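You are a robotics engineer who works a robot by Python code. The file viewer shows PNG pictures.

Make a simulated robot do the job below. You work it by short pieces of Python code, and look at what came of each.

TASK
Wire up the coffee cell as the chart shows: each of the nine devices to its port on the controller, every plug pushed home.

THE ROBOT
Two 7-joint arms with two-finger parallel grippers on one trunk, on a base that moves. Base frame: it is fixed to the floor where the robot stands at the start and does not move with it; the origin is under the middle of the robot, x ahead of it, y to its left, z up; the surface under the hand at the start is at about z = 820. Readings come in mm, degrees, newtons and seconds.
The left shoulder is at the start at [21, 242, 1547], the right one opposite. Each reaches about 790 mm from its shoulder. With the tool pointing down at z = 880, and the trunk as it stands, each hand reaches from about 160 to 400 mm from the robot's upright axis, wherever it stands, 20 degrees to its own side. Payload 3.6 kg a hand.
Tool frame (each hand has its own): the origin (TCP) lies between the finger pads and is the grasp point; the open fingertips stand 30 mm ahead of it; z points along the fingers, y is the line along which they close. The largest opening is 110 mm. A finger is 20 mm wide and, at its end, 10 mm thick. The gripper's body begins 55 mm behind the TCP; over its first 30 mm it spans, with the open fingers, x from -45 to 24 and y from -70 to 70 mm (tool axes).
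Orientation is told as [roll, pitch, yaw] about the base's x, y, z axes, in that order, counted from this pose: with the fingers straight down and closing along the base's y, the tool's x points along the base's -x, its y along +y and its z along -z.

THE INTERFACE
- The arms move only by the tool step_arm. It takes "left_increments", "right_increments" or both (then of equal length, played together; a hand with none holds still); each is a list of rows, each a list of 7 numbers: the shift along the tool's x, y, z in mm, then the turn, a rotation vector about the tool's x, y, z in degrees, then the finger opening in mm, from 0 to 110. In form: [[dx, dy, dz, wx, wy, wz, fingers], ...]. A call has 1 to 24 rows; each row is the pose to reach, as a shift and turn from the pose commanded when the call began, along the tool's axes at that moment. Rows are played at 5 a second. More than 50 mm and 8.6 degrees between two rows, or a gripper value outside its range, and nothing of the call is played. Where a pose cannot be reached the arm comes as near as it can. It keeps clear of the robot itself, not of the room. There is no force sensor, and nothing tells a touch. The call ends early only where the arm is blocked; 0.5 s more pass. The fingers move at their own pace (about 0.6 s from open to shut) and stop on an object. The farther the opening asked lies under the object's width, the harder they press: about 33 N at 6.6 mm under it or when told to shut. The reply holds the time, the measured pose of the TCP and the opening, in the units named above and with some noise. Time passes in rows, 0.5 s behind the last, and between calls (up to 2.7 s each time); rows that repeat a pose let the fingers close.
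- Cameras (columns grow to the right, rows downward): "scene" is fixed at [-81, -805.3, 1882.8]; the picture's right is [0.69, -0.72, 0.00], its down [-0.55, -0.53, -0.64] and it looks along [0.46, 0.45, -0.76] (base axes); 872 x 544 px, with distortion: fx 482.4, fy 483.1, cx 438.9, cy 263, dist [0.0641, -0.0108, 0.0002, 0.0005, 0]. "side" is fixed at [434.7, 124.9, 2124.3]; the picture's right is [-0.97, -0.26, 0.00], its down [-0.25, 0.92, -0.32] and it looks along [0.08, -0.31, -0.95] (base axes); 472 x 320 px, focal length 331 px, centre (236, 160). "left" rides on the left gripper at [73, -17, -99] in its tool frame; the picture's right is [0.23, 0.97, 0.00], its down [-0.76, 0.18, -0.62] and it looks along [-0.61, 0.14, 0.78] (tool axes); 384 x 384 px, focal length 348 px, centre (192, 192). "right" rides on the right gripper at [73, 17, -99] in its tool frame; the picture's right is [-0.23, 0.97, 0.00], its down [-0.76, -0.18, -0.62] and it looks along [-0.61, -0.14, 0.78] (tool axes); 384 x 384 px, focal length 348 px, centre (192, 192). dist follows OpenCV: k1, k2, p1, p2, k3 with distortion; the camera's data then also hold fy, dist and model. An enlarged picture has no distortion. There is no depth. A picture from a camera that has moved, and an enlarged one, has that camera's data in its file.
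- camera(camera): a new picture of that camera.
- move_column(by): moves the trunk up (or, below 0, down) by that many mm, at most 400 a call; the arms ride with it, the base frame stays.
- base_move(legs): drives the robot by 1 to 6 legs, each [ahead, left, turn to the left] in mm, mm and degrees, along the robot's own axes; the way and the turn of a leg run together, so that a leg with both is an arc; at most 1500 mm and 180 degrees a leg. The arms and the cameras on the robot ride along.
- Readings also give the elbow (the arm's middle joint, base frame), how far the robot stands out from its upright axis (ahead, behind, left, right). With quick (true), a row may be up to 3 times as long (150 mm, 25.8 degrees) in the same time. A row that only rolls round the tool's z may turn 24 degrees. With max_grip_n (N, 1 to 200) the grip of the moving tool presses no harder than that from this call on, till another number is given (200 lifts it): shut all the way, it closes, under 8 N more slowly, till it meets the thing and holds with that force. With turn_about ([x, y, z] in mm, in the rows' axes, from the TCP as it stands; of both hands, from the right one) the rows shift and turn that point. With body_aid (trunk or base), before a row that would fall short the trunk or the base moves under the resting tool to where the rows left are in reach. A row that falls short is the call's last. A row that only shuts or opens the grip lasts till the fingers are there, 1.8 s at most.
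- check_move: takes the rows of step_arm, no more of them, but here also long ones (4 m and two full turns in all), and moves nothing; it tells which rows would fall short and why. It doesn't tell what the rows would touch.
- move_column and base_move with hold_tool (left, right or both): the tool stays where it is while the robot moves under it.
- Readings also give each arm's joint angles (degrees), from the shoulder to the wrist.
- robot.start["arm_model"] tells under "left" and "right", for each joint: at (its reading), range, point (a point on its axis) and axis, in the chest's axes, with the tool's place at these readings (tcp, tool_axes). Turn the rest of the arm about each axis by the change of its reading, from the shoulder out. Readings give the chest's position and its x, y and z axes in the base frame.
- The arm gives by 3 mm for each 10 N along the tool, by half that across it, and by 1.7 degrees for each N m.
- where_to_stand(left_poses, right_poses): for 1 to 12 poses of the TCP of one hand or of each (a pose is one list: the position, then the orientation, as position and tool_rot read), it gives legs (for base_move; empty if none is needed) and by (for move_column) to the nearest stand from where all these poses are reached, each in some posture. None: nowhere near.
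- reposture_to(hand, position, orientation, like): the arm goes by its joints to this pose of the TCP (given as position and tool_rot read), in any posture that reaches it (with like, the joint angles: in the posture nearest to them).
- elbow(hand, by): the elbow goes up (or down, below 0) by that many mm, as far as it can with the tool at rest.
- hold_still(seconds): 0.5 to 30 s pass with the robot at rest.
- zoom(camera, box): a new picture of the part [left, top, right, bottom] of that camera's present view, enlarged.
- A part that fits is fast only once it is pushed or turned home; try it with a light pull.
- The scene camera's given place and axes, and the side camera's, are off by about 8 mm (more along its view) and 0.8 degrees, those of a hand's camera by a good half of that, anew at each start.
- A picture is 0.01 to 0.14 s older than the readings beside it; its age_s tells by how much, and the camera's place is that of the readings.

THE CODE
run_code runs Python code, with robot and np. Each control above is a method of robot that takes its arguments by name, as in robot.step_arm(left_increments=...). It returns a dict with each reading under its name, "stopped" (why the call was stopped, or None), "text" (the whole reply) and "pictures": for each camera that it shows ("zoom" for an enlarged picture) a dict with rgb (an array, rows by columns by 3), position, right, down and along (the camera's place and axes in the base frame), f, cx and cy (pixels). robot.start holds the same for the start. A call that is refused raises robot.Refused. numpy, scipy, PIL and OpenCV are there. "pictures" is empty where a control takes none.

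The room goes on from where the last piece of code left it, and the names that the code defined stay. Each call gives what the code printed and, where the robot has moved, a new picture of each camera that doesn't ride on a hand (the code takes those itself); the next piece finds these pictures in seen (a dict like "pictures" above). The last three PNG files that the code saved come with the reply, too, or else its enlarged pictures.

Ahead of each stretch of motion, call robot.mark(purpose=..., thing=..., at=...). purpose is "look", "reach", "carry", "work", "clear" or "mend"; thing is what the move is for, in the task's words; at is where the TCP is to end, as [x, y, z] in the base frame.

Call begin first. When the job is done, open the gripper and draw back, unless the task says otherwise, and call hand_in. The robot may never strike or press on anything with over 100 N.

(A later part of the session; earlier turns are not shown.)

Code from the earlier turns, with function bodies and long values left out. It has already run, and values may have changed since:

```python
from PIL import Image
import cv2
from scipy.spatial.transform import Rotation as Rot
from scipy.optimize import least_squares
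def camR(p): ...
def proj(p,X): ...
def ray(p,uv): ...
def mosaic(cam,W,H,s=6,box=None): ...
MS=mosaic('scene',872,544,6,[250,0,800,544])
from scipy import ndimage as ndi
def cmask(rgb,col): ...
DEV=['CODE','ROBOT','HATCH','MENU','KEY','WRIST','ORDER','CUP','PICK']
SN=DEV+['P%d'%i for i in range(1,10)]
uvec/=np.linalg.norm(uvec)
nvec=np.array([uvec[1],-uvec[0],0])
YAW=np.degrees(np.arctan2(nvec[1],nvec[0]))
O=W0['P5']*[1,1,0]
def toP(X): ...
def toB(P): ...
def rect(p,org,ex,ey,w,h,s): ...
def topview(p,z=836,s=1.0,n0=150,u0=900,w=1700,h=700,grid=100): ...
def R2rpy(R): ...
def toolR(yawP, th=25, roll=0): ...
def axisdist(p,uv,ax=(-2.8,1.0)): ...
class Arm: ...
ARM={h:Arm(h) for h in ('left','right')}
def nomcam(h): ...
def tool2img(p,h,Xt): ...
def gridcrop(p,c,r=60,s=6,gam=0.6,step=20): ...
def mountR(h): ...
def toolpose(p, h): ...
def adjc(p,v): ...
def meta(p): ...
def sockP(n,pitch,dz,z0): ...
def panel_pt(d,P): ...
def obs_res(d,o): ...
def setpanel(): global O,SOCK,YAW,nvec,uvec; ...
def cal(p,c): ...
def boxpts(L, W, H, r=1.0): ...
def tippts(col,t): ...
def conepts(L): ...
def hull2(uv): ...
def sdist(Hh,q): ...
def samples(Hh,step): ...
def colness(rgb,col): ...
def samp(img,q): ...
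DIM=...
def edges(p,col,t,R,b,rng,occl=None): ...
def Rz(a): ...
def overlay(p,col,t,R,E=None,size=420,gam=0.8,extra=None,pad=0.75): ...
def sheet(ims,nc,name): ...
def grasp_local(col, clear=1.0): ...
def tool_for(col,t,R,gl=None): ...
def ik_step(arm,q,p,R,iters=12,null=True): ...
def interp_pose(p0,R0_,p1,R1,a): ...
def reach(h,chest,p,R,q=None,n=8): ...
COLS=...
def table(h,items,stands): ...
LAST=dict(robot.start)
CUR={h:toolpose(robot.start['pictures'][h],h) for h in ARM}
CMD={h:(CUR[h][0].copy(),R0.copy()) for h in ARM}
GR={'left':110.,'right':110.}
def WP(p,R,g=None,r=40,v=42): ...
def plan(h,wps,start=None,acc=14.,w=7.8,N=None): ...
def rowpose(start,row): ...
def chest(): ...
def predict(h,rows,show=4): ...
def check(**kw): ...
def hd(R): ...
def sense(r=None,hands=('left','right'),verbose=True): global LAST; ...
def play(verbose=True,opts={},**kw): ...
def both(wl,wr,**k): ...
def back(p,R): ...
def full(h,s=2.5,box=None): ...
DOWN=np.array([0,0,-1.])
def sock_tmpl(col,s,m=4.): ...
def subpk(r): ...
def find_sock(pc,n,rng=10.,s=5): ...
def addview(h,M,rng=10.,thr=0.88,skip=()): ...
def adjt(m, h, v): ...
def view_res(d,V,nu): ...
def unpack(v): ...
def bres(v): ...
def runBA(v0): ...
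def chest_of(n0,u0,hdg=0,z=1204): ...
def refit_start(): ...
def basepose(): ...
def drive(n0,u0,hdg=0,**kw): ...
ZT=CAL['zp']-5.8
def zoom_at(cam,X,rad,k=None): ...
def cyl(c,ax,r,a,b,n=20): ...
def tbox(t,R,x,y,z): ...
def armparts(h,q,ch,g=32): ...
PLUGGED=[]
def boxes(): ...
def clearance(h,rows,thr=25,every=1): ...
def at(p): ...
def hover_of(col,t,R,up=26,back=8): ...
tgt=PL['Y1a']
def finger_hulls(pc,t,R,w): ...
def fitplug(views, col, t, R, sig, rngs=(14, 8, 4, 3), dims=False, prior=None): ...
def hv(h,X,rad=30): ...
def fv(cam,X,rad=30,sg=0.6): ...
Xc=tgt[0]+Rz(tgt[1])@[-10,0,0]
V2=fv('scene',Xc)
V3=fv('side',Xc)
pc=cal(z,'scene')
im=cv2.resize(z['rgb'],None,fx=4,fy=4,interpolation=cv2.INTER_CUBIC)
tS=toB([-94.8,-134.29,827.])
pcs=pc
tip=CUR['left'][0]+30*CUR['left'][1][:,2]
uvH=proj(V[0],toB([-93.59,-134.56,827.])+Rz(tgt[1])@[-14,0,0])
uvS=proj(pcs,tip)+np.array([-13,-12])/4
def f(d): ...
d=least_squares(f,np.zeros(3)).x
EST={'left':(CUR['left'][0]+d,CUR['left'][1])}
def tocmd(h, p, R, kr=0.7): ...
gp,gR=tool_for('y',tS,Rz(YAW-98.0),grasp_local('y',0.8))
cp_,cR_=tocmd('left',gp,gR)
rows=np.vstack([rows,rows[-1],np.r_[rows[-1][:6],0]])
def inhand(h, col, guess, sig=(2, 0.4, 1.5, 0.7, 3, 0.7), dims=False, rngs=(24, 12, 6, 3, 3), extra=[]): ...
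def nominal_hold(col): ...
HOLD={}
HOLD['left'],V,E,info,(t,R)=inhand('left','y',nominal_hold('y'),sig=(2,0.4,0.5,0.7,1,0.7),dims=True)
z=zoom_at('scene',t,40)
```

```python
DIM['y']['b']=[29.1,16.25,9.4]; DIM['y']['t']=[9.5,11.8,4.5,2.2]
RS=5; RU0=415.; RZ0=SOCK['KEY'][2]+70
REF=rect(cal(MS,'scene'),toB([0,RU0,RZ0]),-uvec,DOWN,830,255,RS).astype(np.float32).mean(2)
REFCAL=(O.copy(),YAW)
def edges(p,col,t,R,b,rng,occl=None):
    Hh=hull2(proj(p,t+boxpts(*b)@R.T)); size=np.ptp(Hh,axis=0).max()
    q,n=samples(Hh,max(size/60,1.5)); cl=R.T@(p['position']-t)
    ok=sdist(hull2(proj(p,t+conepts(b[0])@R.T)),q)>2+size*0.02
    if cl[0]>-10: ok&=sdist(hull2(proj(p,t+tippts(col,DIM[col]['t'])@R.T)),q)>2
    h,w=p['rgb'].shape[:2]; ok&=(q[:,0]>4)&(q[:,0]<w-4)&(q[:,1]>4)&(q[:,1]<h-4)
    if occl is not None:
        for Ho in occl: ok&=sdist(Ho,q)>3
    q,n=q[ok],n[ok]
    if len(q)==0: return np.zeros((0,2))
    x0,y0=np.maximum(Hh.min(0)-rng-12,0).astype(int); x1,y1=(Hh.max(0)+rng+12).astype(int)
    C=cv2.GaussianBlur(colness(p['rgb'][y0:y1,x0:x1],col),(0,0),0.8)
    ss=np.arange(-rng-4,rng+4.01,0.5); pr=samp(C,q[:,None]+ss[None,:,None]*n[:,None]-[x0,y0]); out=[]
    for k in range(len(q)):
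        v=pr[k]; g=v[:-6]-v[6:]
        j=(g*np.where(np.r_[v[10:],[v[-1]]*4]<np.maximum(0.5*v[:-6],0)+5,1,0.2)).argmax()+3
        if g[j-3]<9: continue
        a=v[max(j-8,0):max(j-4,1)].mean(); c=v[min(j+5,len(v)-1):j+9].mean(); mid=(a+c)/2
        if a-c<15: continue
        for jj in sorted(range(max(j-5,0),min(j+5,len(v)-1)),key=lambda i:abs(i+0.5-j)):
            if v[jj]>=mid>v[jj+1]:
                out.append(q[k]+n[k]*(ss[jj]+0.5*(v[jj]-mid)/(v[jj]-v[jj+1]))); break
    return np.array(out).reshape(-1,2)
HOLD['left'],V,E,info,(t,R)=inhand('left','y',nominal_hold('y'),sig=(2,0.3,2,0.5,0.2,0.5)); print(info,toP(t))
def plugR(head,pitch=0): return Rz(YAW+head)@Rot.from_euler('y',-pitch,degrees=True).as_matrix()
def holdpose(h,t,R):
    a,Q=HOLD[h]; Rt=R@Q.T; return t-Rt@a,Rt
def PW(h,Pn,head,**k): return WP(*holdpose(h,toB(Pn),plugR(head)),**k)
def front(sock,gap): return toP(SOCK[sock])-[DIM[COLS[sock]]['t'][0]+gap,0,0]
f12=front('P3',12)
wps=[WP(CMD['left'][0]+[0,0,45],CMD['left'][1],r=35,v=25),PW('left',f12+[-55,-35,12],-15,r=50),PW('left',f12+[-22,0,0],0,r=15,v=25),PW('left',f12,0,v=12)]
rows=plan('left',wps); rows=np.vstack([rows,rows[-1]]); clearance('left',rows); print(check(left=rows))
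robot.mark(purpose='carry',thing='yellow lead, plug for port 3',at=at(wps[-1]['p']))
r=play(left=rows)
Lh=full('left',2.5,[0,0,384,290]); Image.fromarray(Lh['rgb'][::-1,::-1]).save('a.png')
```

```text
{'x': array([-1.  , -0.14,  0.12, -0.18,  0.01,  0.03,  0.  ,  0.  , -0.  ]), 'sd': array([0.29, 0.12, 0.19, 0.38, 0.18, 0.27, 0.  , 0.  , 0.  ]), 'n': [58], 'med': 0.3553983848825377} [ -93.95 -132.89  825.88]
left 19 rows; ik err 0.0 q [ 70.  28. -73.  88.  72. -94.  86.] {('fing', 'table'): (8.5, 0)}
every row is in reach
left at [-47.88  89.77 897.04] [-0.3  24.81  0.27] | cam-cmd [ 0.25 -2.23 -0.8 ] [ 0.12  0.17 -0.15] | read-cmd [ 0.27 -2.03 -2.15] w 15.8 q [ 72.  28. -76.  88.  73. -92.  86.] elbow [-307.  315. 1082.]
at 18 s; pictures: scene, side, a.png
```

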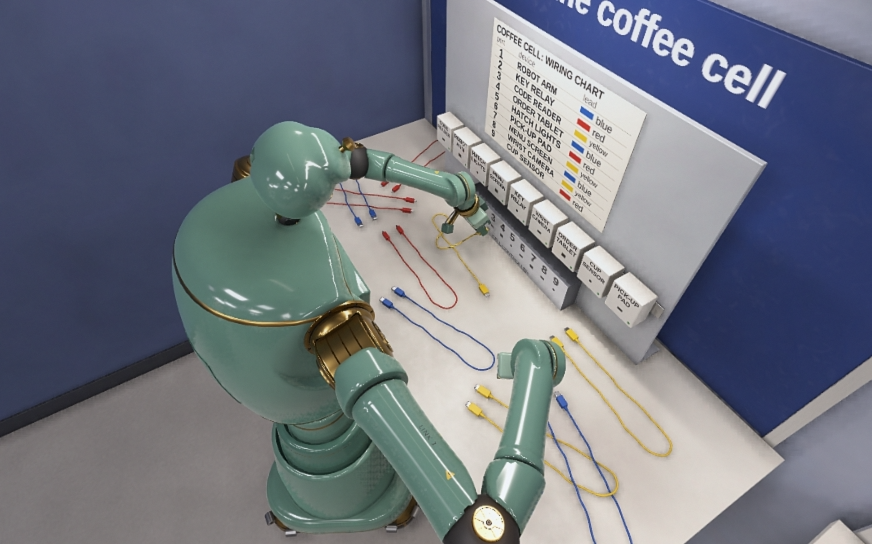

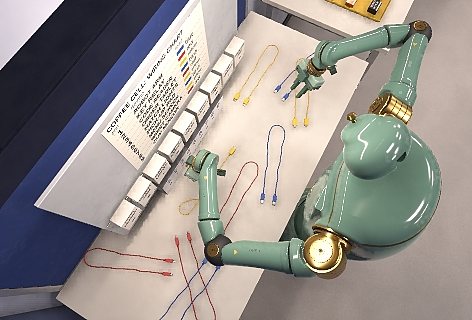

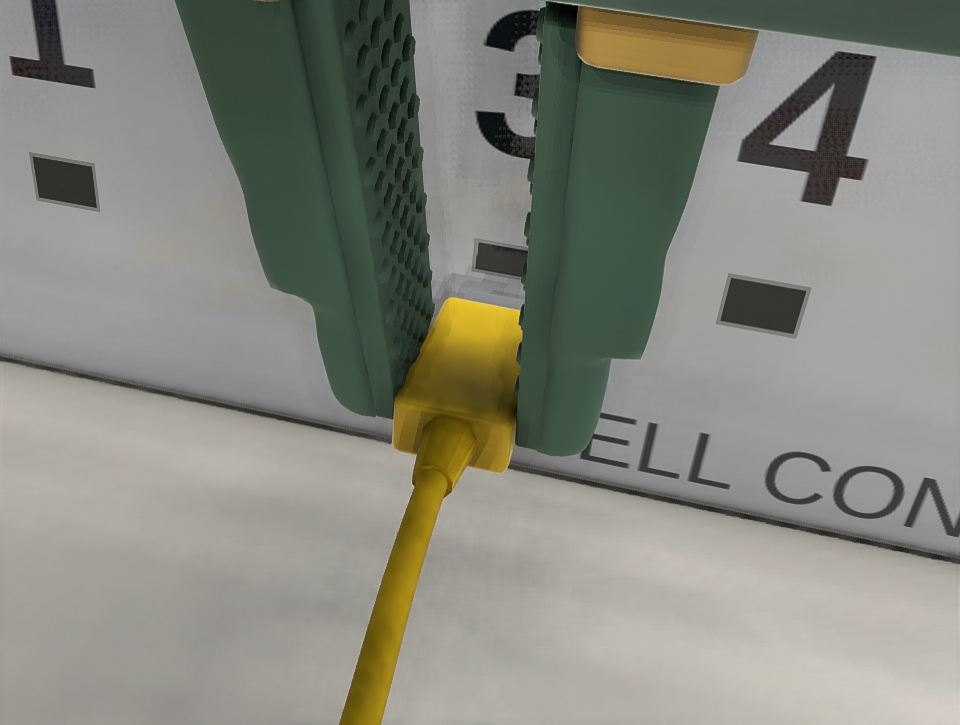

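```python
def patches():
    out=[]
    for n in SN:
        _,u,z=toP(SOCK[n]); out.append((n,u,z,11,9))
        if n in DEV: out+=[(n+'led',u-30.5,z-14,6,6),(n+'t1',u+17,z+29,15,10),(n+'t2',u-17,z+29,15,10)]
        else: out.append((n+'d',u,z+28,13,11))
    return out
def sceneMask(pc,h,hold,col):
    t,R=toolpose(pc['nom'],h); w=LAST[h+'_width']; m=np.full(pc['rgb'].shape[:2],255,np.uint8)
    Hs=finger_hulls(pc,t,R,w)+[hull2(proj(pc,tbox(t,R,(-13,13),(sy*(w/2),sy*(w/2+22)),(-56,-25)))) for sy in(-1,1)]+[hull2(proj(pc,tbox(t,R,(-24,24.5),(-70,70),(-66,-54))))]
    if hold is not None:
        tp,Rp=t+R@hold[0],R@hold[1]; Hs+=[hull2(proj(pc,tp+P@Rp.T)) for P in (boxpts(*DIM[col]['b']),tippts(col,DIM[col]['t']))]
    for H_ in Hs: cv2.fillConvexPoly(m,np.round(H_).astype(np.int32),0)
    for c in 'ryb': m[ndi.binary_opening(colness(pc['rgb'],c)>45,iterations=2)]=0
    return cv2.erode(m,np.ones((9,9),np.uint8))
def locate(h,M,hold=None,col=None,rng=5,show=True):
    # shift of the camera (base axes) that makes the panel's print agree with the picture
    pc=cal(M,h); pc['nom']=M; m=sceneMask(pc,h,hold,col); pm=dict(pc); pm['rgb']=m; F=[]
    for nm,u,z,a,b in patches():
        X=toB([0,u,z]); c=camR(pc)@(X-pc['position'])
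        if c[2]<40: continue
        org=toB([0,u+a,z+b]); mk=(rect(pm,org,-uvec,DOWN,2*a+1e-6,2*b+1e-6,RS)>250)
        if mk.mean()<0.3: continue
        g=cv2.GaussianBlur(rect(pc,org,-uvec,DOWN,2*a+1e-6,2*b+1e-6,RS).astype(np.float32).mean(2),(0,0),1.6); mk=ndi.binary_erosion(mk,iterations=2,border_value=1)
        if mk.sum()<200 or g[mk].std()<9: continue
        x0,y0=(RU0-u-a-rng)*RS,(RZ0-z-b-rng)*RS
        ref=cv2.warpAffine(REF,np.array([[1,0,-x0],[0,1,-y0]]),(g.shape[1]+2*rng*RS,g.shape[0]+2*rng*RS))
        r=np.nan_to_num(cv2.matchTemplate(ref,g,cv2.TM_CCOEFF_NORMED,mask=mk.astype(np.float32)),nan=0,posinf=0,neginf=0); pk,sc=subpk(r)
        if sc<0.85: continue
        iy,ix=np.unravel_index(r.argmax(),r.shape); cx_=2*r[iy,ix]-r[iy,ix-1]-r[iy,ix+1]; cy_=2*r[iy,ix]-r[iy-1,ix]-r[iy+1,ix]
        off=pk/RS-rng; F.append((nm,proj(pc,X),X-uvec*off[0]+DOWN*off[1],np.clip(0.012/np.sqrt([cx_+1e-9,cy_+1e-9]),0.08,3)*(1+20*max(0.97-sc,0)),sc))
    def f(v):
        q=adjt(pc,h,v); r=[v/[2,2,2,.2,.2,.2]]
        for nm,uv,X,sg,_ in F:
            d=ray(q,uv); Y=q['position']+d*((O-q['position'])@nvec)/(d@nvec); e=toP(Y)-toP(X); r.append(e[1:]/sg)
        return np.concatenate(r)
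    s_=least_squares(f,np.zeros(6),loss='soft_l1',f_scale=1.5); sd=np.sqrt(np.diag(np.linalg.inv(s_.jac.T@s_.jac)))
    if show: print('locate',[(a[0],round(float(a[4]),2)) for a in F],'shift(n,u,z)',Rz(-YAW)@s_.x[:3],s_.x[3:],'sd',sd[:3],'res',np.round(abs(s_.fun[6:]).max(),1) if F else None)
    t,R=toolpose(M,h); return t+s_.x[:3],Rot.from_rotvec(np.radians(s_.x[3:])).as_matrix()@R
def plugstate(h,sock):
    t,R=EST[h]; a,Q=HOLD[h]; tp,Rp=t+R@a,R@Q; L=DIM[COLS[sock]]['t'][0]
    e=Rot.from_matrix(Rz(-YAW)@Rp).as_euler('ZYX',degrees=True)
    print(sock,'front-socket',toP(tp)-toP(SOCK[sock]),'tip',toP(tp+Rp[:,0]*L)-toP(SOCK[sock]),'yaw,pitch(up),roll',e*[1,-1,1],'| est-cmd',Rz(-YAW)@(t-CMD[h][0])); return tp,Rp
EST['left']=locate('left',Lh,HOLD['left'],'y')
H0=HOLD['left']; HOLD['left'],V,E,info,_=inhand('left','y',H0,sig=(1,0.3,1,0.5,1.5,0.5),rngs=(10,5,3,3)); print(info)
tp,Rp=plugstate('left','P3')
ims=[overlay(V[0],'y',*_,E[0],560)[::-1,::-1]]
for cam in ('scene','right'):
    z=zoom_at(cam,tp,30); ims.append(overlay(cal(z,cam),'y',tp,Rp,None,560,pad=1.3))
sheet(ims,3,'a.png')
```

```text
locate [('P1', 1.0), ('P1d', 0.99), ('P3', 0.98), ('P3d', 0.97), ('P4', 1.0), ('P4d', 1.0)] shift(n,u,z) [-1.55  1.19  0.48] [0.12 0.22 0.03] sd [0.23 0.17 0.19] res 3.0
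{'x': array([-0.46, -0.2 ,  0.15,  0.06,  0.15, -0.25,  0.  ,  0.  ,  0.  ]), 'sd': array([0.45, 0.12, 0.26, 0.37, 0.4 , 0.24, 0.  , 0.  , 0.  ]), 'n': [59], 'med': 0.21089752740340353}
P3 front-socket [-22.92  -1.11  -0.38] tip [-13.42  -1.17  -0.47] yaw,pitch(up),roll [-0.37 -0.59  0.19] | est-cmd [-0.75 -0.91 -0.32]
at 18 s; pictures: a.png
```

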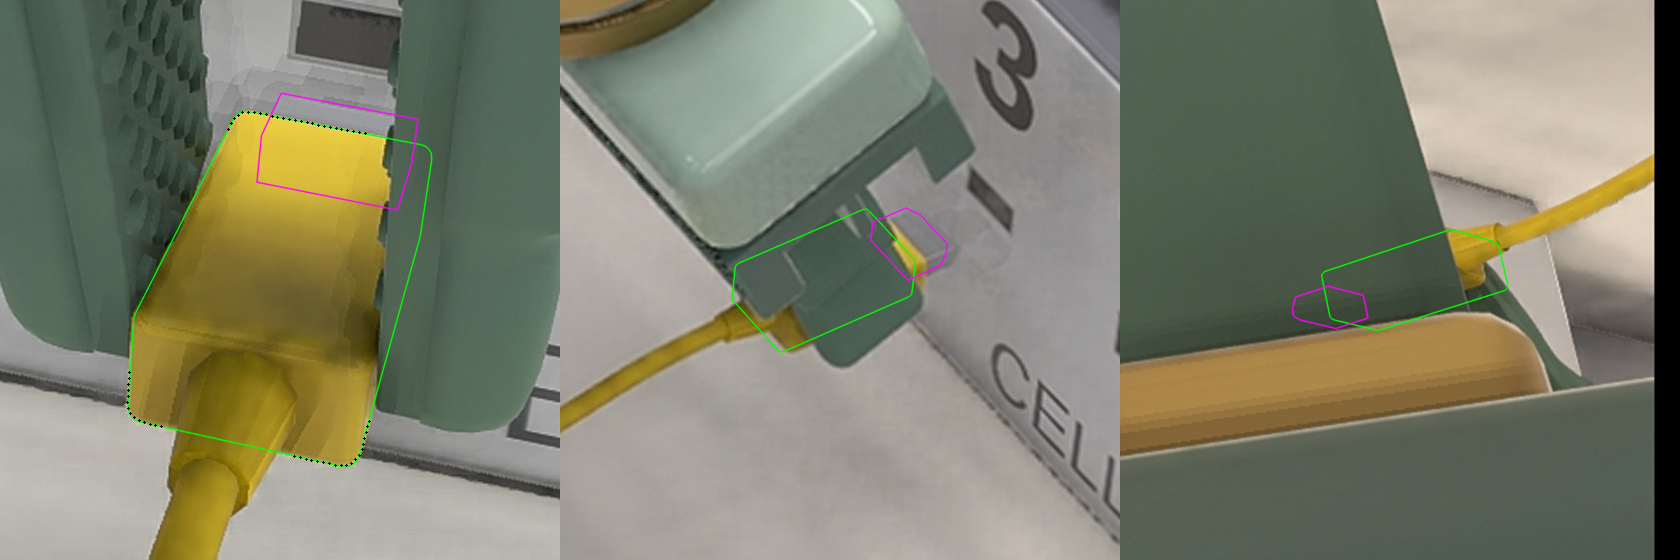

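```python
def insert_rows(h,sock,over=3.0,dz=0.):
    L=DIM[COLS[sock]]['t'][0]; s0=toP(SOCK[sock])+[0,0,dz]
    def C(nn,**k): return WP(*tocmd(h,*holdpose(h,toB(s0+[nn,0,0]),plugR(0)),kr=1.0),**k)
    rows=plan(h,[C(-L-5,r=2,v=5),C(over,v=4.5)],acc=6); return np.vstack([rows,rows[-1]])
rows=insert_rows('left','P3',3.0,0.3); print(rows); clearance('left',rows)
robot.mark(purpose='work',thing='yellow plug into port 3',at=at(rowpose(CMD['left'],rows[-1])[0]))
r=play(left=rows)
def look(h,sock,name='a.png',cams=('scene','side'),sig=(1.5,0.3,1,0.5,1.5,0.5)):
    col=COLS[sock]; M=full(h,2.5,[0,0,384,290]); EST[h]=locate(h,M,HOLD[h],col)
    HOLD[h],V,E,info,tR=inhand(h,col,HOLD[h],sig=sig,rngs=(16,8,4,3,3)); print('in-hand change',info['x'][:6],'n',info['n'],'med',round(info['med'],2))
    tp,Rp=plugstate(h,sock); ims=[overlay(V[0],col,*tR,E[0],420)[::-1,::-1]]
    for cam in cams:
        z=zoom_at(cam,tp,30); ims.append(overlay(cal(z,cam),col,tp,Rp,None,420,pad=1.3))
    sheet(ims,len(ims),name); return tp,Rp
look('left','P3');
```

```text
[[ -2.73   0.37   1.11   0.    -0.21  -0.15   0.  ]
 [ -6.66   0.89   2.73   0.01  -0.51  -0.36   0.  ]
 [-10.3    1.03   4.36   0.01  -0.59  -0.42   0.  ]
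 [-13.8    1.03   6.     0.01  -0.59  -0.42   0.  ]
 [-17.31   1.03   7.64   0.01  -0.59  -0.42   0.  ]
 [-20.82   1.03   9.27   0.01  -0.59  -0.42   0.  ]
 [-23.4    1.03  10.48   0.01  -0.59  -0.42   0.  ]
 [-23.4    1.03  10.48   0.01  -0.59  -0.42   0.  ]]
left 8 rows; ik err 0.0 q [ 71.  25. -73.  81.  72. -90.  81.] {('fing', 'ctrl'): (1.3, 7), ('bump', 'MENU'): (12.2, 6)}
left at [-27.96  91.17 898.62] [ 0.09 24.91  0.21] | cam-cmd [-5.19 -0.44  0.37] [ 0.37  0.61 -0.16] | read-cmd [-4.62 -1.56 -1.65] w 16.0 q [ 72.  25. -75.  81.  73. -90.  82.] elbow [-302.  302. 1083.]
locate [('P1', 0.99), ('P2', 0.97), ('P3d', 0.96), ('P4', 1.0), ('P4d', 0.99)] shift(n,u,z) [-1.5   0.19  0.71] [-0.11  0.11 -0.  ] sd [0.22 0.13 0.14] res 3.0
in-hand change [-0.15 -0.01  0.45 -0.05 -0.9   0.01] n [59] med 0.23
P3 front-socket [-2.96 -0.68  2.01] tip [ 6.54 -0.69  2.1 ] yaw,pitch(up),roll [-0.03  0.58 -0.1 ] | est-cmd [-6.41 -1.53  1.08]
at 20 s; pictures: scene, side, a.png
```

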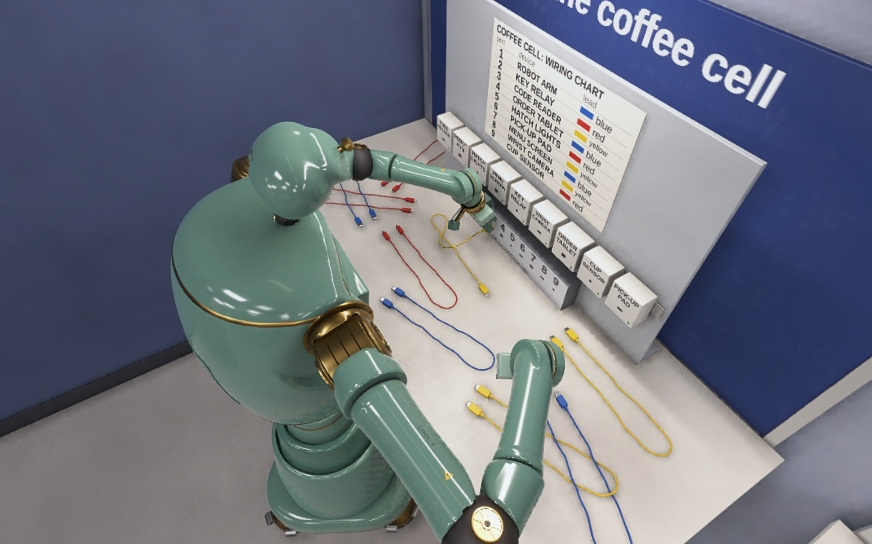

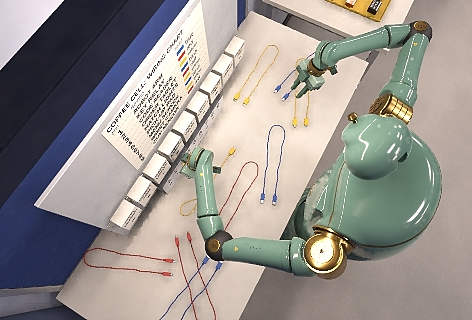

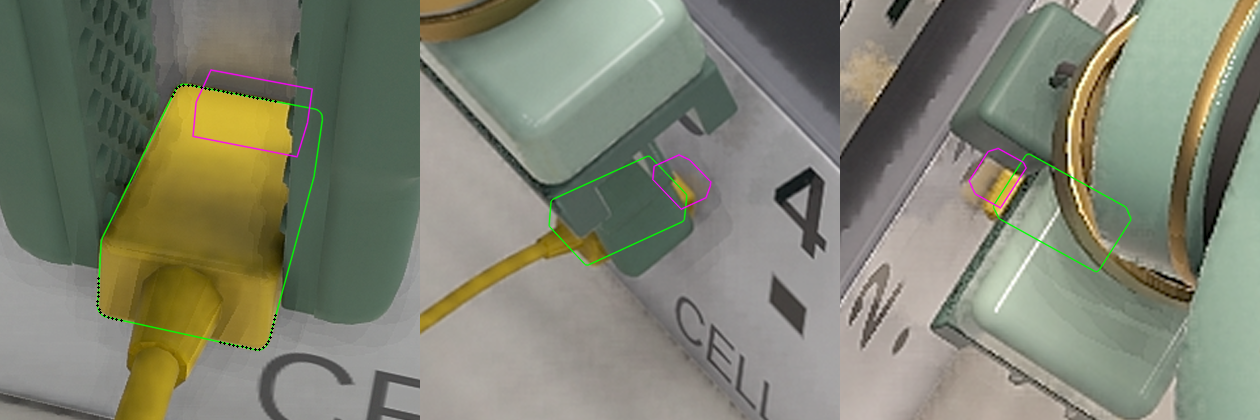

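```python
HOME={'left':(EST['left'][0].copy(),EST['left'][1].copy())}; FREE={'left':Rz(YAW)@np.array([-0.75,-0.91,-0.32])}
def pull_rows(h,pull=1.3):
    p=HOME[h][0]-FREE[h]-nvec*pull; rows=plan(h,[WP(p,CMD[h][1],v=5)],acc=8); return rows
rows=pull_rows('left'); print(rows)
robot.mark(purpose='work',thing='light pull on the yellow plug in port 3',at=at(rowpose(CMD['left'],rows[-1])[0]))
r=play(left=rows)
look('left','P3'); print('moved',Rz(-YAW)@(EST['left'][0]-HOME['left'][0]))
# sizes that put the plug at the socket
V=hv('left',SOCK['P3']-10*nvec,26); q=adjt(V[0],'left',np.zeros(6)); t0,R0_=CUR['left']; dR=EST['left'][1]@R0_.T
q=dict(V[0]); q['position']=EST['left'][0]+dR@(V[0]['position']-t0); q['right'],q['down'],q['along']=camR(V[0])@dR.T
t,R,E,info=fitplug([(q,V[1],0.6)],'y',SOCK['P3'].copy(),plugR(0),[0.05,0.5,0.5,0.5,0.5,0.5],rngs=(14,8,4,3,3),dims=True); print(info)
```

```text
[[ 2.84 -0.29 -2.14  0.    0.    0.    0.  ]
 [ 5.67 -0.58 -4.27  0.    0.    0.    0.  ]]
left at [-28.45  91.24 897.16] [ 0.19 25.5   0.36] | cam-cmd [ 1.25 -1.38 -2.49] [ 0.35  0.01 -0.  ] | read-cmd [ 1.98 -2.78 -3.35] w 16.0 q [ 72.  26. -75.  82.  72. -90.  83.] elbow [-303.  307. 1082.]
locate [('P1', 0.99), ('P2', 0.97), ('P3d', 0.96), ('P4', 1.0), ('P4d', 0.99)] shift(n,u,z) [-1.32 -0.04  1.91] [-0.15  0.13 -0.03] sd [0.22 0.13 0.14] res 3.0
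in-hand change [ 0.02  0.   -0.   -0.03 -0.04 -0.  ] n [59] med 0.19
P3 front-socket [-3.   -0.73  2.01] tip [ 6.5  -0.71  2.21] yaw,pitch(up),roll [ 0.1   1.19 -0.05] | est-cmd [ 0.23 -1.07 -0.58]
moved [-0.32 -0.16 -0.26]
{'x': array([-0.  , -0.28, -0.13, -0.03, -0.28,  0.11,  0.62,  0.39,  0.63]), 'sd': array([0.05, 0.11, 0.17, 0.37, 0.47, 0.29, 0.34, 0.1 , 0.31]), 'n': [59], 'med': 0.25852174915230575}
at 21 s; pictures: scene, side, a.png
```

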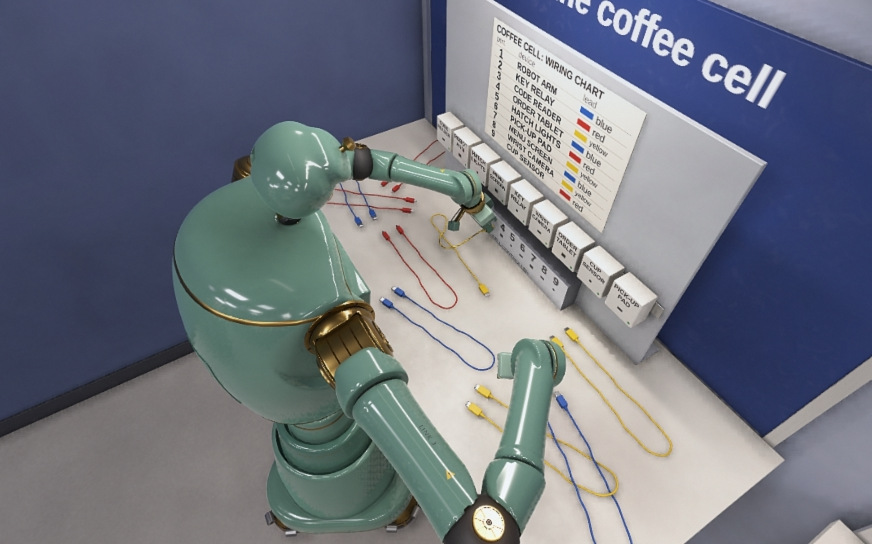

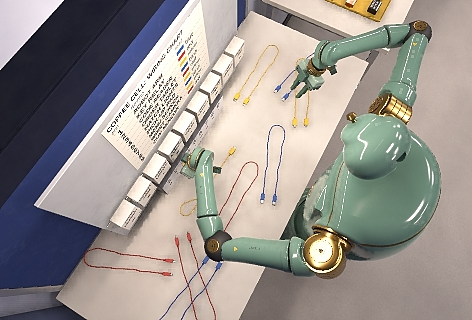

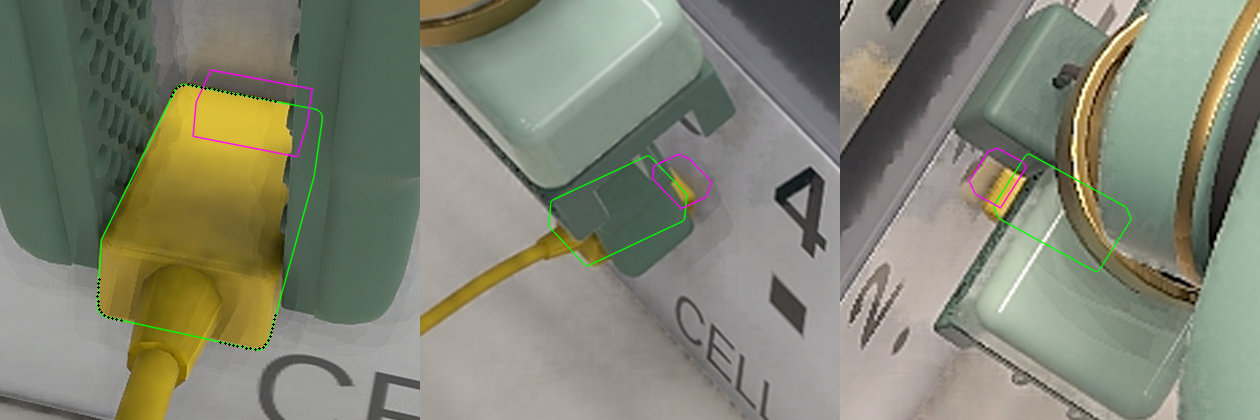

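```python
DIM['y']['b']=[29.7,16.65,10.0]; DIM['y']['t']=[9.0,12.0,4.5,2.0]
PLUGGED.append('P3')
def armhulls(pc):
    out=[]
    for h in ARM:
        for k,P in armparts(h,np.array(LAST[h+'_joint angles']),chest(),LAST[h+'_width']).items(): out.append(hull2(proj(pc,P)))
    return out
def fv(cam,X,rad=30,sg=0.6):
    z=zoom_at(cam,X,rad); pc=cal(z,cam); return (pc,armhulls(pc) if cam not in ARM else finger_hulls(pc,*CUR[cam],LAST[cam+'_width']),sg)
def findplug(col,nu,head,cams=('scene','side'),name=None,rad=45,free=False):
    b=DIM[col]['b']; zc=ZT+b[2]/2; X=toB([nu[0],nu[1],zc]); Vs=[fv(c,X,rad) for c in cams]
    # coarse: blob of the body in a top view of the first camera
    im=rect(Vs[0][0],X+nvec*rad+uvec*rad,-uvec,-nvec,2*rad,2*rad,4); m=cmask(im,col).astype(np.uint8)
    o=cv2.morphologyEx(m,cv2.MORPH_OPEN,cv2.getStructuringElement(cv2.MORPH_ELLIPSE,(39,39))); n,l,st,c=cv2.connectedComponentsWithStats(o)
    if n<2: print('no blob'); Image.fromarray(im).save('a.png'); return None
    i=1+np.argmin([np.hypot(*(c[k]-4*rad)) for k in range(1,n)]); C=X+nvec*(rad-c[i][1]/4)+uvec*(rad-c[i][0]/4)
    best=None
    for dh in (0,-20,20):
        R=plugR(head+dh); t,R,E,info=fitplug(Vs,col,C+R[:,0]*b[0]/2,R,[3,3,3,15,10,15] if free else [3,3,0.2,0.3,0.3,15],rngs=(8,6,4,3,3))
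        sc=info['med']/max(sum(info['n']),1)**0.5
        if best is None or sc<best[0]: best=(sc,t,R,E,info)
    _,t,R,E,info=best; e=Rot.from_matrix(Rz(-YAW)@R).as_euler('ZYX',degrees=True)
    print('plug front',toP(t),'heading,pitch,roll',e*[1,-1,1],'n',info['n'],'med',round(info['med'],2))
    if name: sheet([overlay(v[0],col,t,R,e_,420,pad=1.3) for v,e_ in zip(Vs,E)],len(Vs),name)
    return t,R
def tabletop(cams=('scene','side'),name='b.png',s=1.0,k=2.2):
    out=[]
    for cam in cams:
        M=mosaic(cam,*( (872,544) if cam=='scene' else (472,320)),k if cam=='scene' else k*1.35,[260,90,800,544] if cam=='scene' else [50,0,400,320])
        out.append(topview(cal(M,cam),ZT+3,s,n0=60,u0=760,w=1520,h=540))
    Image.fromarray(np.vstack(out)).save(name)
tabletop(('scene',))
Y1b=findplug('y',(-135,-70),-98,name='a.png')
```

```text
plug front [-134.76  -77.11  826.99] heading,pitch,roll [-94.2    0.11   0.03] n [95, 79] med 0.93
at 21 s; pictures: b.png, a.png
```

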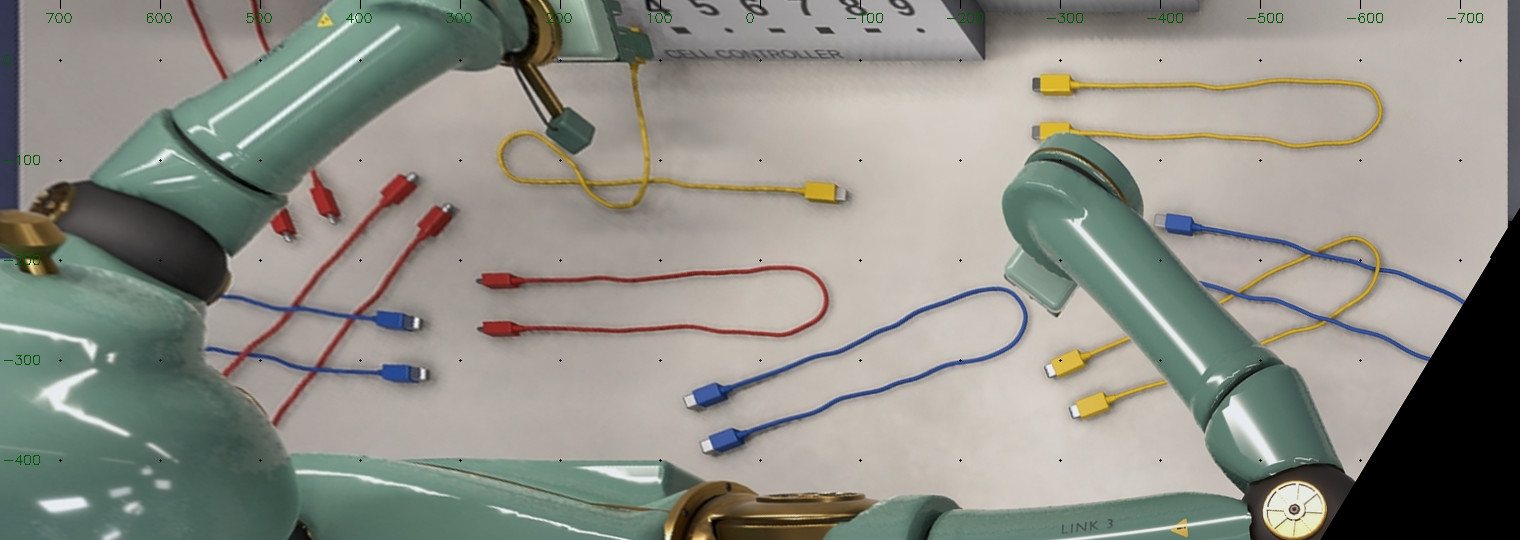

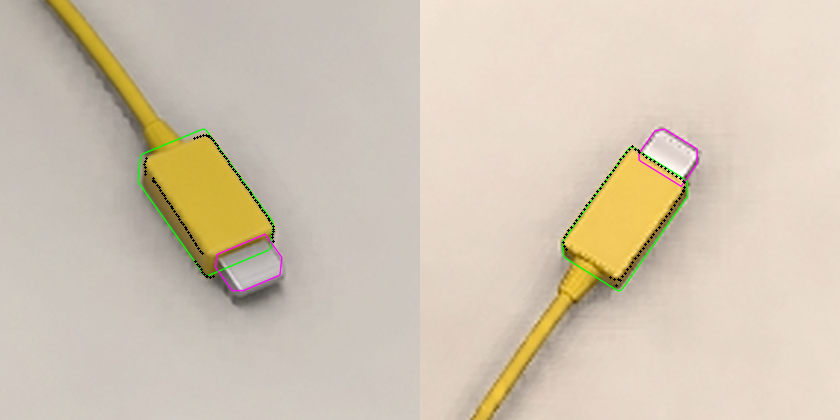

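```python
_col0=colness
def colness(rgb,col,norm=False):
    c=_col0(rgb,col)
    return c*170/(rgb.max(2).astype(np.float32)+25) if (norm or NORM[0]) else c
NORM=[False]
_fp=findplug
def findplug(*a,**k):
    NORM[0]=True
    try: return _fp(*a,**k)
    finally: NORM[0]=False
Y1b=findplug('y',(-135,-63),-94)
def go(h,rows,purpose,thing,settle=True,dry=False,thr=20):
    if settle: rows=np.vstack([rows,rows[-1]])
    clearance(h,rows,thr)
    if dry: print(check(**{h:rows[:24]})); return
    robot.mark(purpose=purpose,thing=thing,at=at(rowpose(CMD[h],rows[-1])[0]))
    if len(rows)>24: raise ValueError('too long %d'%len(rows))
    c=check(**{h:rows})
    if 'every row is in reach' not in c: print(c); raise ValueError('not in reach')
    return play(**{h:rows})
def release(h,thing,g=32,back=30):
    p,R=CMD[h]; rows=np.array([[0,0,0,0,0,0,g]],float); GR[h]=g
    return rows,WP(p-R[:,2]*back,R,r=22,v=25)
def to_hover(h,col,tR,via=(),rel=True,up=30,g=32):
    hp,hR=hover_of(col,*tR); wps=[]; pre=np.zeros((0,7))
    if rel: pre,w0=release(h,'',g); wps.append(w0)
    wps+=list(via)+[WP(hp+[0,0,up],hR,g=g,r=25),WP(hp,hR,v=22)]
    return np.vstack([pre,plan(h,wps)])
rows=to_hover('left','y',Y1b,via=[WP(toB([-105,50,935]),toolR(-35),r=60)])
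r=go('left',rows,'reach','yellow lead, plug for the code reader')
# the plugged end from the fixed cameras
def seated(sock,cams=('scene','side'),name=None,dims=False):
    col=COLS[sock]; Vs=[fv(c,SOCK[sock]-nvec*12,30) for c in cams]; NORM[0]=True
    try: t,R,E,info=fitplug(Vs,col,SOCK[sock].copy(),plugR(0),[2,1,1,2,2,2],rngs=(6,4,3,3),dims=dims)
    finally: NORM[0]=False
    print(sock,'seat offset',info['x'],'sd',info['sd'][:3],'n',info['n'])
    ims=[overlay(v[0],col,t,R,e_,420,pad=1.1) for v,e_ in zip(Vs,E)]
    if name: sheet(ims,len(ims),name)
    return ims
ims=seated('P3',dims=True)
def hover_fit(h,col,tR):
    t0,R0_=tR; V=hv(h,t0+R0_@[-10,0,0],26)
    t,R,E,info=fitplug([V],col,t0,R0_,[3,3,1.0,0.3,0.5,3],rngs=(30,14,6,3,3)); print('hover fit (plug frame)',info['x'][:6],'sd',info['sd'][:3],'n',info['n'],round(info['med'],2))
    return (t,R),overlay(V[0],col,t,R,E[0],420,pad=1.0)[::-1,::-1]
tR,im=hover_fit('left','y',Y1b); sheet(ims+[im],3,'a.png')
```

```text
plug front [-134.96  -77.33  826.92] heading,pitch,roll [-95.47   0.18   0.02] n [95, 79] med 0.72
left 18 rows; ik err 0.0 q [ 67.  18. -71.  81. 101. -88. -15.] {('bump', 'MENU'): (17.7, 1), ('fing', 'ctrl'): (8.1, 0), ('fing', 'plugP3'): (-4.5, 0)}
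left at [-130.89  -42.47  878.67] [-95.25  25.06  -0.23] | cam-cmd [ 0.28 -1.36 -1.45] [0.19 0.17 0.13] | read-cmd [ 0.74 -0.27 -1.62] w 31.8 q [ 68.  18. -72.  80. 102. -86. -16.] elbow [-303.  266. 1054.]
P3 seat offset [ 0.02 -0.21  0.28 -0.16  0.54  0.04 -0.28 -0.27 -0.11] sd [0.18 0.18 0.35] n [33, 82]
hover fit (plug frame) [ 2.72  1.09 -3.05  0.07  0.77  0.47] sd [0.31 0.06 0.23] n [156] 0.52
at 25 s; pictures: scene, side, a.png
```

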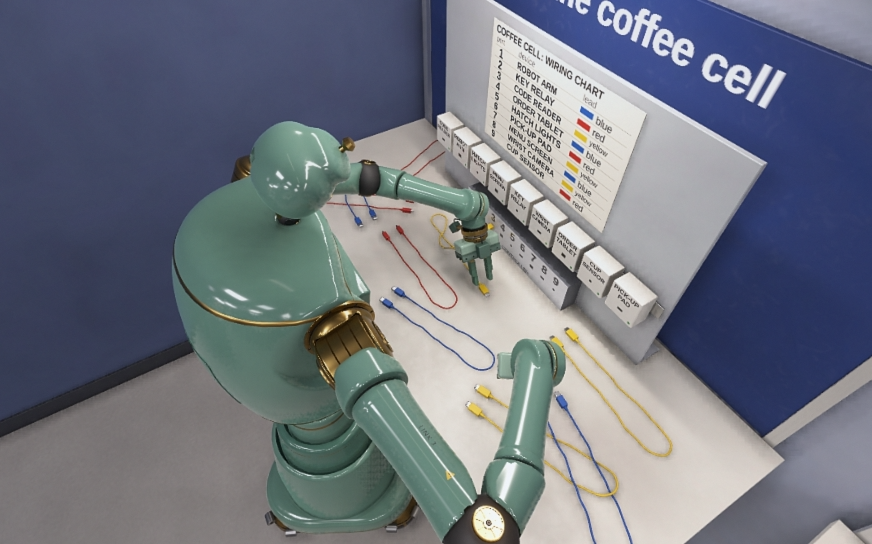

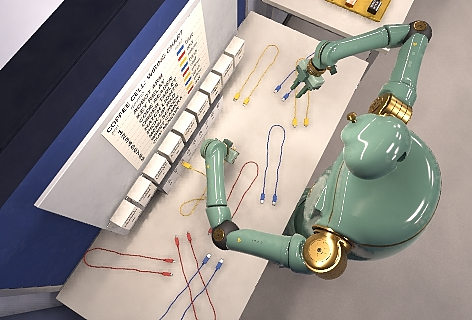

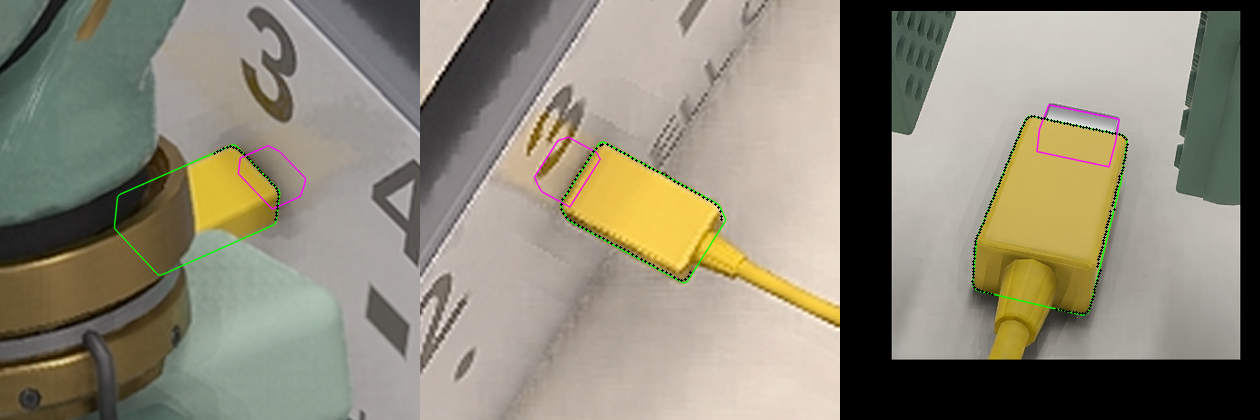

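```python
CLR=1.6
def nominal_hold(col):
    a,Rl=grasp_local(col,CLR); return -Rl.T@a,Rl.T
def grasp(h,col,tR,thing,dry=False,adjust=None):
    EST[h]=CUR[h]; t,R=tR; R=Rz(np.degrees(np.arctan2(R[1,0],R[0,0])))
    gp,gR=tool_for(col,t,R,grasp_local(col,CLR)); p,Rc=tocmd(h,gp,gR)
    rows=plan(h,[WP(p+[0,0,10],Rc,r=6,v=15),WP(p,Rc,v=9)],acc=8); rows=np.vstack([rows,rows[-1],np.r_[rows[-1][:6],0]])
    go(h,rows,'reach',thing,settle=False,dry=dry,thr=12)
    if dry: return
    HOLD[h],V,E,info,(t,R)=inhand(h,col,nominal_hold(col),sig=(2,0.3,1.5,0.7,1.0,0.7)); print('hold vs nominal',info['x'][:6],'n',info['n'],round(info['med'],2))
    return overlay(V[0],col,t,R,E[0],420)[::-1,::-1]
im=grasp('left','y',tR,'yellow lead, plug for the code reader'); sheet([im],1,'a.png')
def carry_rows(h,sock,via,lift=45,gap=12):
    f12=front(sock,gap); off=Rz(YAW)@OFF[h]
    wps=([WP(CMD[h][0]+[0,0,lift],CMD[h][1],r=35,v=25)] if lift else [])+list(via)+[PW(h,f12+[-22,0,0],0,r=15,v=28),PW(h,f12,0,v=13)]
    for w_ in wps[-2:]: w_['p']=w_['p']-off
    return plan(h,wps)
OFF={'left':np.array([-0.7,-0.9,-0.3]),'right':np.zeros(3)}
rows=carry_rows('left','CODE',[PW('left',[-125,130,985],-50,r=90),PW('left',[-85,320,1008],-5,r=50)]); go('left',rows,'','',dry=True)
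```

```text
left 6 rows; ik err 0.0 q [ 64.  16. -71.  77.  98. -85. -18.] {('fing', 'table'): (-0.3, 4)}
left at [-132.19  -51.04  852.34] [-95.3   25.03  -0.16] | cam-cmd [ 0.03 -0.23 -0.88] [ 0.16  0.27 -0.27] | read-cmd [ 1.17 -1.76 -0.22] w 15.9 q [ 65.  16. -73.  76.  99. -84. -18.] elbow [-306.  254. 1045.]
hold vs nominal [-0.16  0.11 -0.5  -0.72  1.21  0.16] n [60] 0.33
left 19 rows; ik err 0.0 q [ 80.  61. -64.  89.  97. -91.  51.] {('fing', 'table'): (7.5, 0)}
every row is in reach
at 27 s; pictures: scene, side, a.png
```

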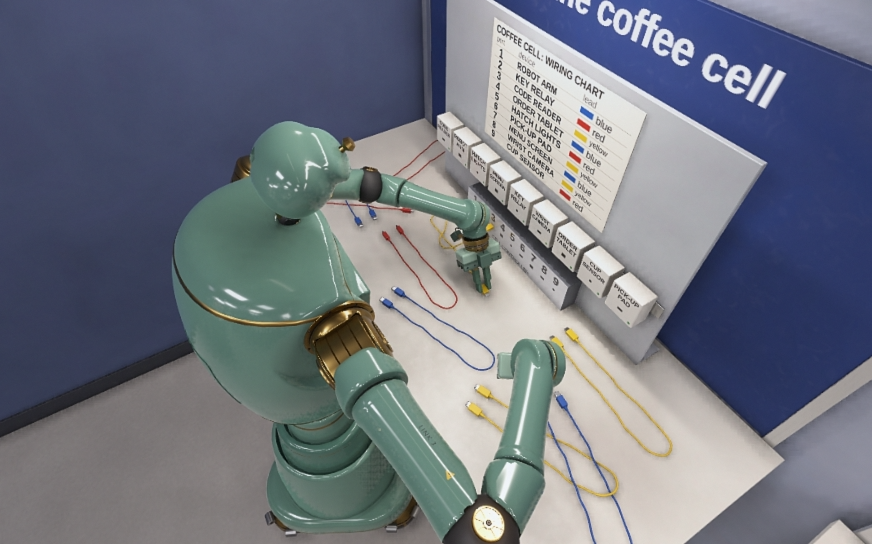

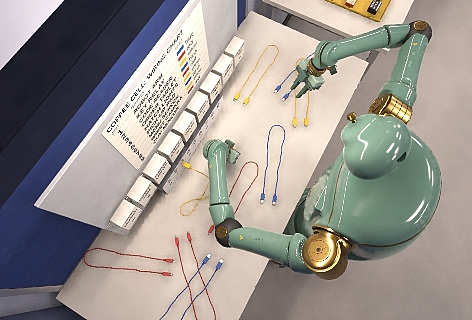

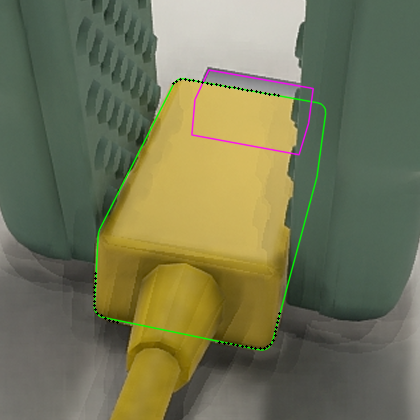

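```python
def fitplug(views,col,t,R,sig,rngs=(14,8,4,3),dims=False):
    x=np.zeros(9); b0=np.array(DIM[col]['b']); sig=np.r_[sig,dims if isinstance(dims,(list,tuple)) else [0.5 if dims else 1e-3]*3]
    def ps(x): return t+R@x[:3],R@Rot.from_rotvec(np.radians(x[3:6])).as_matrix()
    for rng in rngs:
        E=[edges(p,col,*ps(x),b0+x[6:],rng,oc) for p,oc,_ in views]
        def f(x):
            tt,RR=ps(x); B=tt+boxpts(*(b0+x[6:]))@RR.T
            r=np.concatenate([np.zeros(0)]+[sdist(hull2(proj(v[0],B)),e)/v[2] for v,e in zip(views,E) if len(e)]); c=1.0 if rng<=4 else 3.0
            return np.r_[np.sign(r)*c*np.sqrt(np.log1p((r/c)**2))*0.5,x/sig]
        s_=least_squares(f,x,x_scale=np.minimum(sig,1),max_nfev=20); x=s_.x
    sd=np.sqrt(np.diag(np.linalg.inv(s_.jac.T@s_.jac)))
    return ps(x)+(E,dict(x=x,sd=sd,n=[len(e) for e in E],med=float(np.median(abs(s_.fun[:-9]))*2) if len(s_.fun)>9 else -1))
H_,V,E,info,_=inhand('left','y',nominal_hold('y'),sig=(2,0.3,1.5,0.3,0.1,0.5),dims=[0.5,0.01,0.3]); print(info)
DIM['y']['b']=list(np.array(DIM['y']['b'])+info['x'][6:]); HOLD['left']=H_; print(DIM['y'])
rows=carry_rows('left','CODE',[PW('left',[-125,130,985],-50,r=90),PW('left',[-85,320,1008],-5,r=50)])
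r=go('left',rows,'carry','yellow lead, plug for the code reader')
look('left','CODE');
```

```text
{'x': array([-0.57,  0.1 , -0.06, -0.21,  0.01,  0.19, -0.39,  0.  , -0.27]), 'sd': array([0.62, 0.15, 0.38, 0.27, 0.1 , 0.29, 0.35, 0.01, 0.22]), 'n': [59], 'med': 0.4932016681096194}
{'b': [np.float64(29.314260550467893), np.float64(16.650408422455676), np.float64(9.726692328233955)], 't': [9.0, 12.0, 4.5, 2.0]}
left 19 rows; ik err 0.0 q [ 81.  61. -65.  87.  98. -92.  51.] {('fing', 'table'): (7.5, 0)}
left at [ -46.82  364.85 1035.27] [-0.19 25.19  0.33] | cam-cmd [ 0.28 -3.3   1.77] [ 0.04 -0.19  0.14] | read-cmd [ 0.59 -3.11  1.79] w 15.8 q [ 81.  61. -66.  87.  98. -92.  51.] elbow [-401.  458. 1163.]
locate [('CODE', 0.99), ('CODEt1', 0.98), ('ROBOTt1', 0.99)] shift(n,u,z) [-1.62  0.1   0.58] [ 0.11  0.03 -0.02] sd [0.22 0.14 0.15] res 3.8
in-hand change [-0.31 -0.    0.2  -0.27  0.06 -0.03] n [60] med 0.22
CODE front-socket [-21.09  -1.98   2.91] tip [-12.09  -1.97   2.92] yaw,pitch(up),roll [ 0.09  0.06 -0.09] | est-cmd [-0.53 -3.03  2.34]
at 31 s; pictures: scene, side, a.png
```

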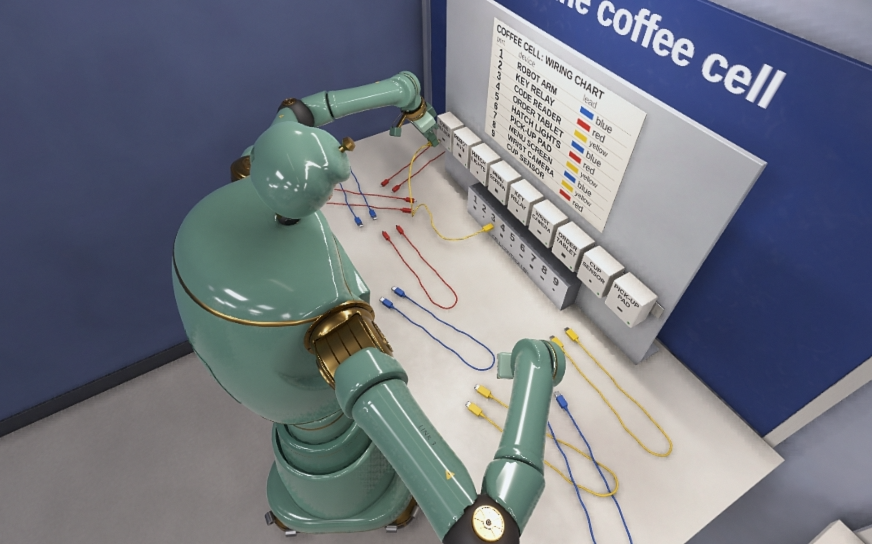

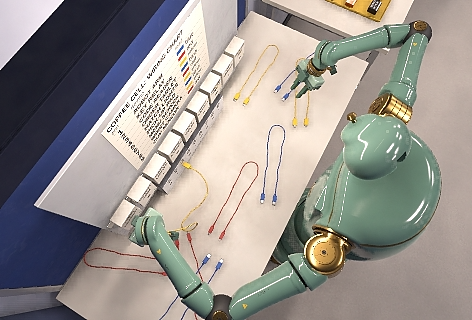

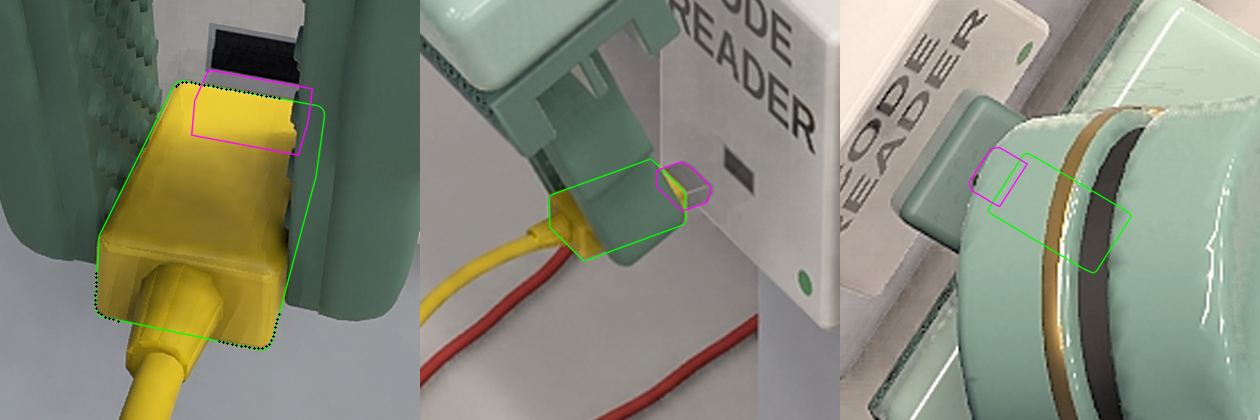

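```python
def measure(h,sock,sig=(1.5,0.3,1,0.5,1.5,0.5),show=False):
    col=COLS[sock]; M=full(h,2.5,[0,0,384,290]); EST[h]=locate(h,M,HOLD[h],col,show=show)
    HOLD[h],V,E,info,tR=inhand(h,col,HOLD[h],sig=sig,rngs=(16,8,4,3,3)); print('in-hand change',info['x'][:6],'n',info['n'],'med',round(info['med'],2))
    return plugstate(h,sock)+(overlay(V[0],col,*tR,E[0],420)[::-1,::-1],)
def views(sock,tp,Rp,im,cams=('scene','side'),name='a.png'):
    ims=[im]+[overlay(cal(zoom_at(c,tp,30),c),COLS[sock],tp,Rp,None,420,pad=1.3) for c in cams]; sheet(ims,len(ims),name)
def push(h,sock,thing,over=4.0,dz=0.,tol=1.6):
    FREE[h]=EST[h][0]-CMD[h][0]; OFF[h]=Rz(-YAW)@FREE[h]
    rows=insert_rows(h,sock,over,dz); clearance(h,rows,8)
    robot.mark(purpose='work',thing=thing,at=at(rowpose(CMD[h],rows[-1])[0])); play(False,**{h:rows})
    tp,Rp,im=measure(h,sock); e=toP(tp)-toP(SOCK[sock]); give=Rz(-YAW)@(EST[h][0]-CMD[h][0]-FREE[h]); print('arm gave',give)
    if abs(e[0])>tol or give[0]>-1.8: print('NOT HOME?'); views(sock,tp,Rp,im); return False
    return tug(h,sock,thing,tp)
def tug(h,sock,thing,tp):
    HOME[h]=(EST[h][0].copy(),EST[h][1].copy()); rows=pull_rows(h,1.5)
    robot.mark(purpose='work',thing='light pull: '+thing,at=at(rowpose(CMD[h],rows[-1])[0])); play(False,**{h:rows})
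    tp2,Rp,im=measure(h,sock); mv=Rz(-YAW)@(tp2-tp); print('plug moved',mv,'arm gave',Rz(-YAW)@(EST[h][0]-CMD[h][0]-FREE[h]))
    views(sock,tp2,Rp,im); ok=mv[0]>-0.5
    if ok and sock not in PLUGGED: PLUGGED.append(sock)
    print('FAST' if ok else 'LOOSE'); return ok
push('left','CODE','yellow plug into the code reader')
tabletop()
```

```text
left 8 rows; ik err 0.0 q [ 81.  56. -64.  79.  97. -92.  47.] {('fing', 'CODE'): (1.3, 7)}
in-hand change [-0.11  0.01  0.39 -0.14 -1.1  -0.11] n [59] med 0.25
CODE front-socket [-0.02 -0.16  0.15] tip [ 8.97 -0.23  0.23] yaw,pitch(up),roll [-0.46  0.51 -0.33] | est-cmd [-4.16 -2.94  2.38]
arm gave [-3.63  0.09  0.04]
in-hand change [ 0.02 -0.07  0.04 -0.14 -0.04 -0.02] n [60] med 0.2
CODE front-socket [-0.42 -0.22  0.27] tip [ 8.58 -0.28  0.45] yaw,pitch(up),roll [-0.4   1.15 -0.18] | est-cmd [ 0.26 -3.19  2.15]
plug moved [-0.4  -0.05  0.13] arm gave [ 0.79 -0.16 -0.19]
FAST
at 33 s; pictures: scene, side, a.png, b.png
```

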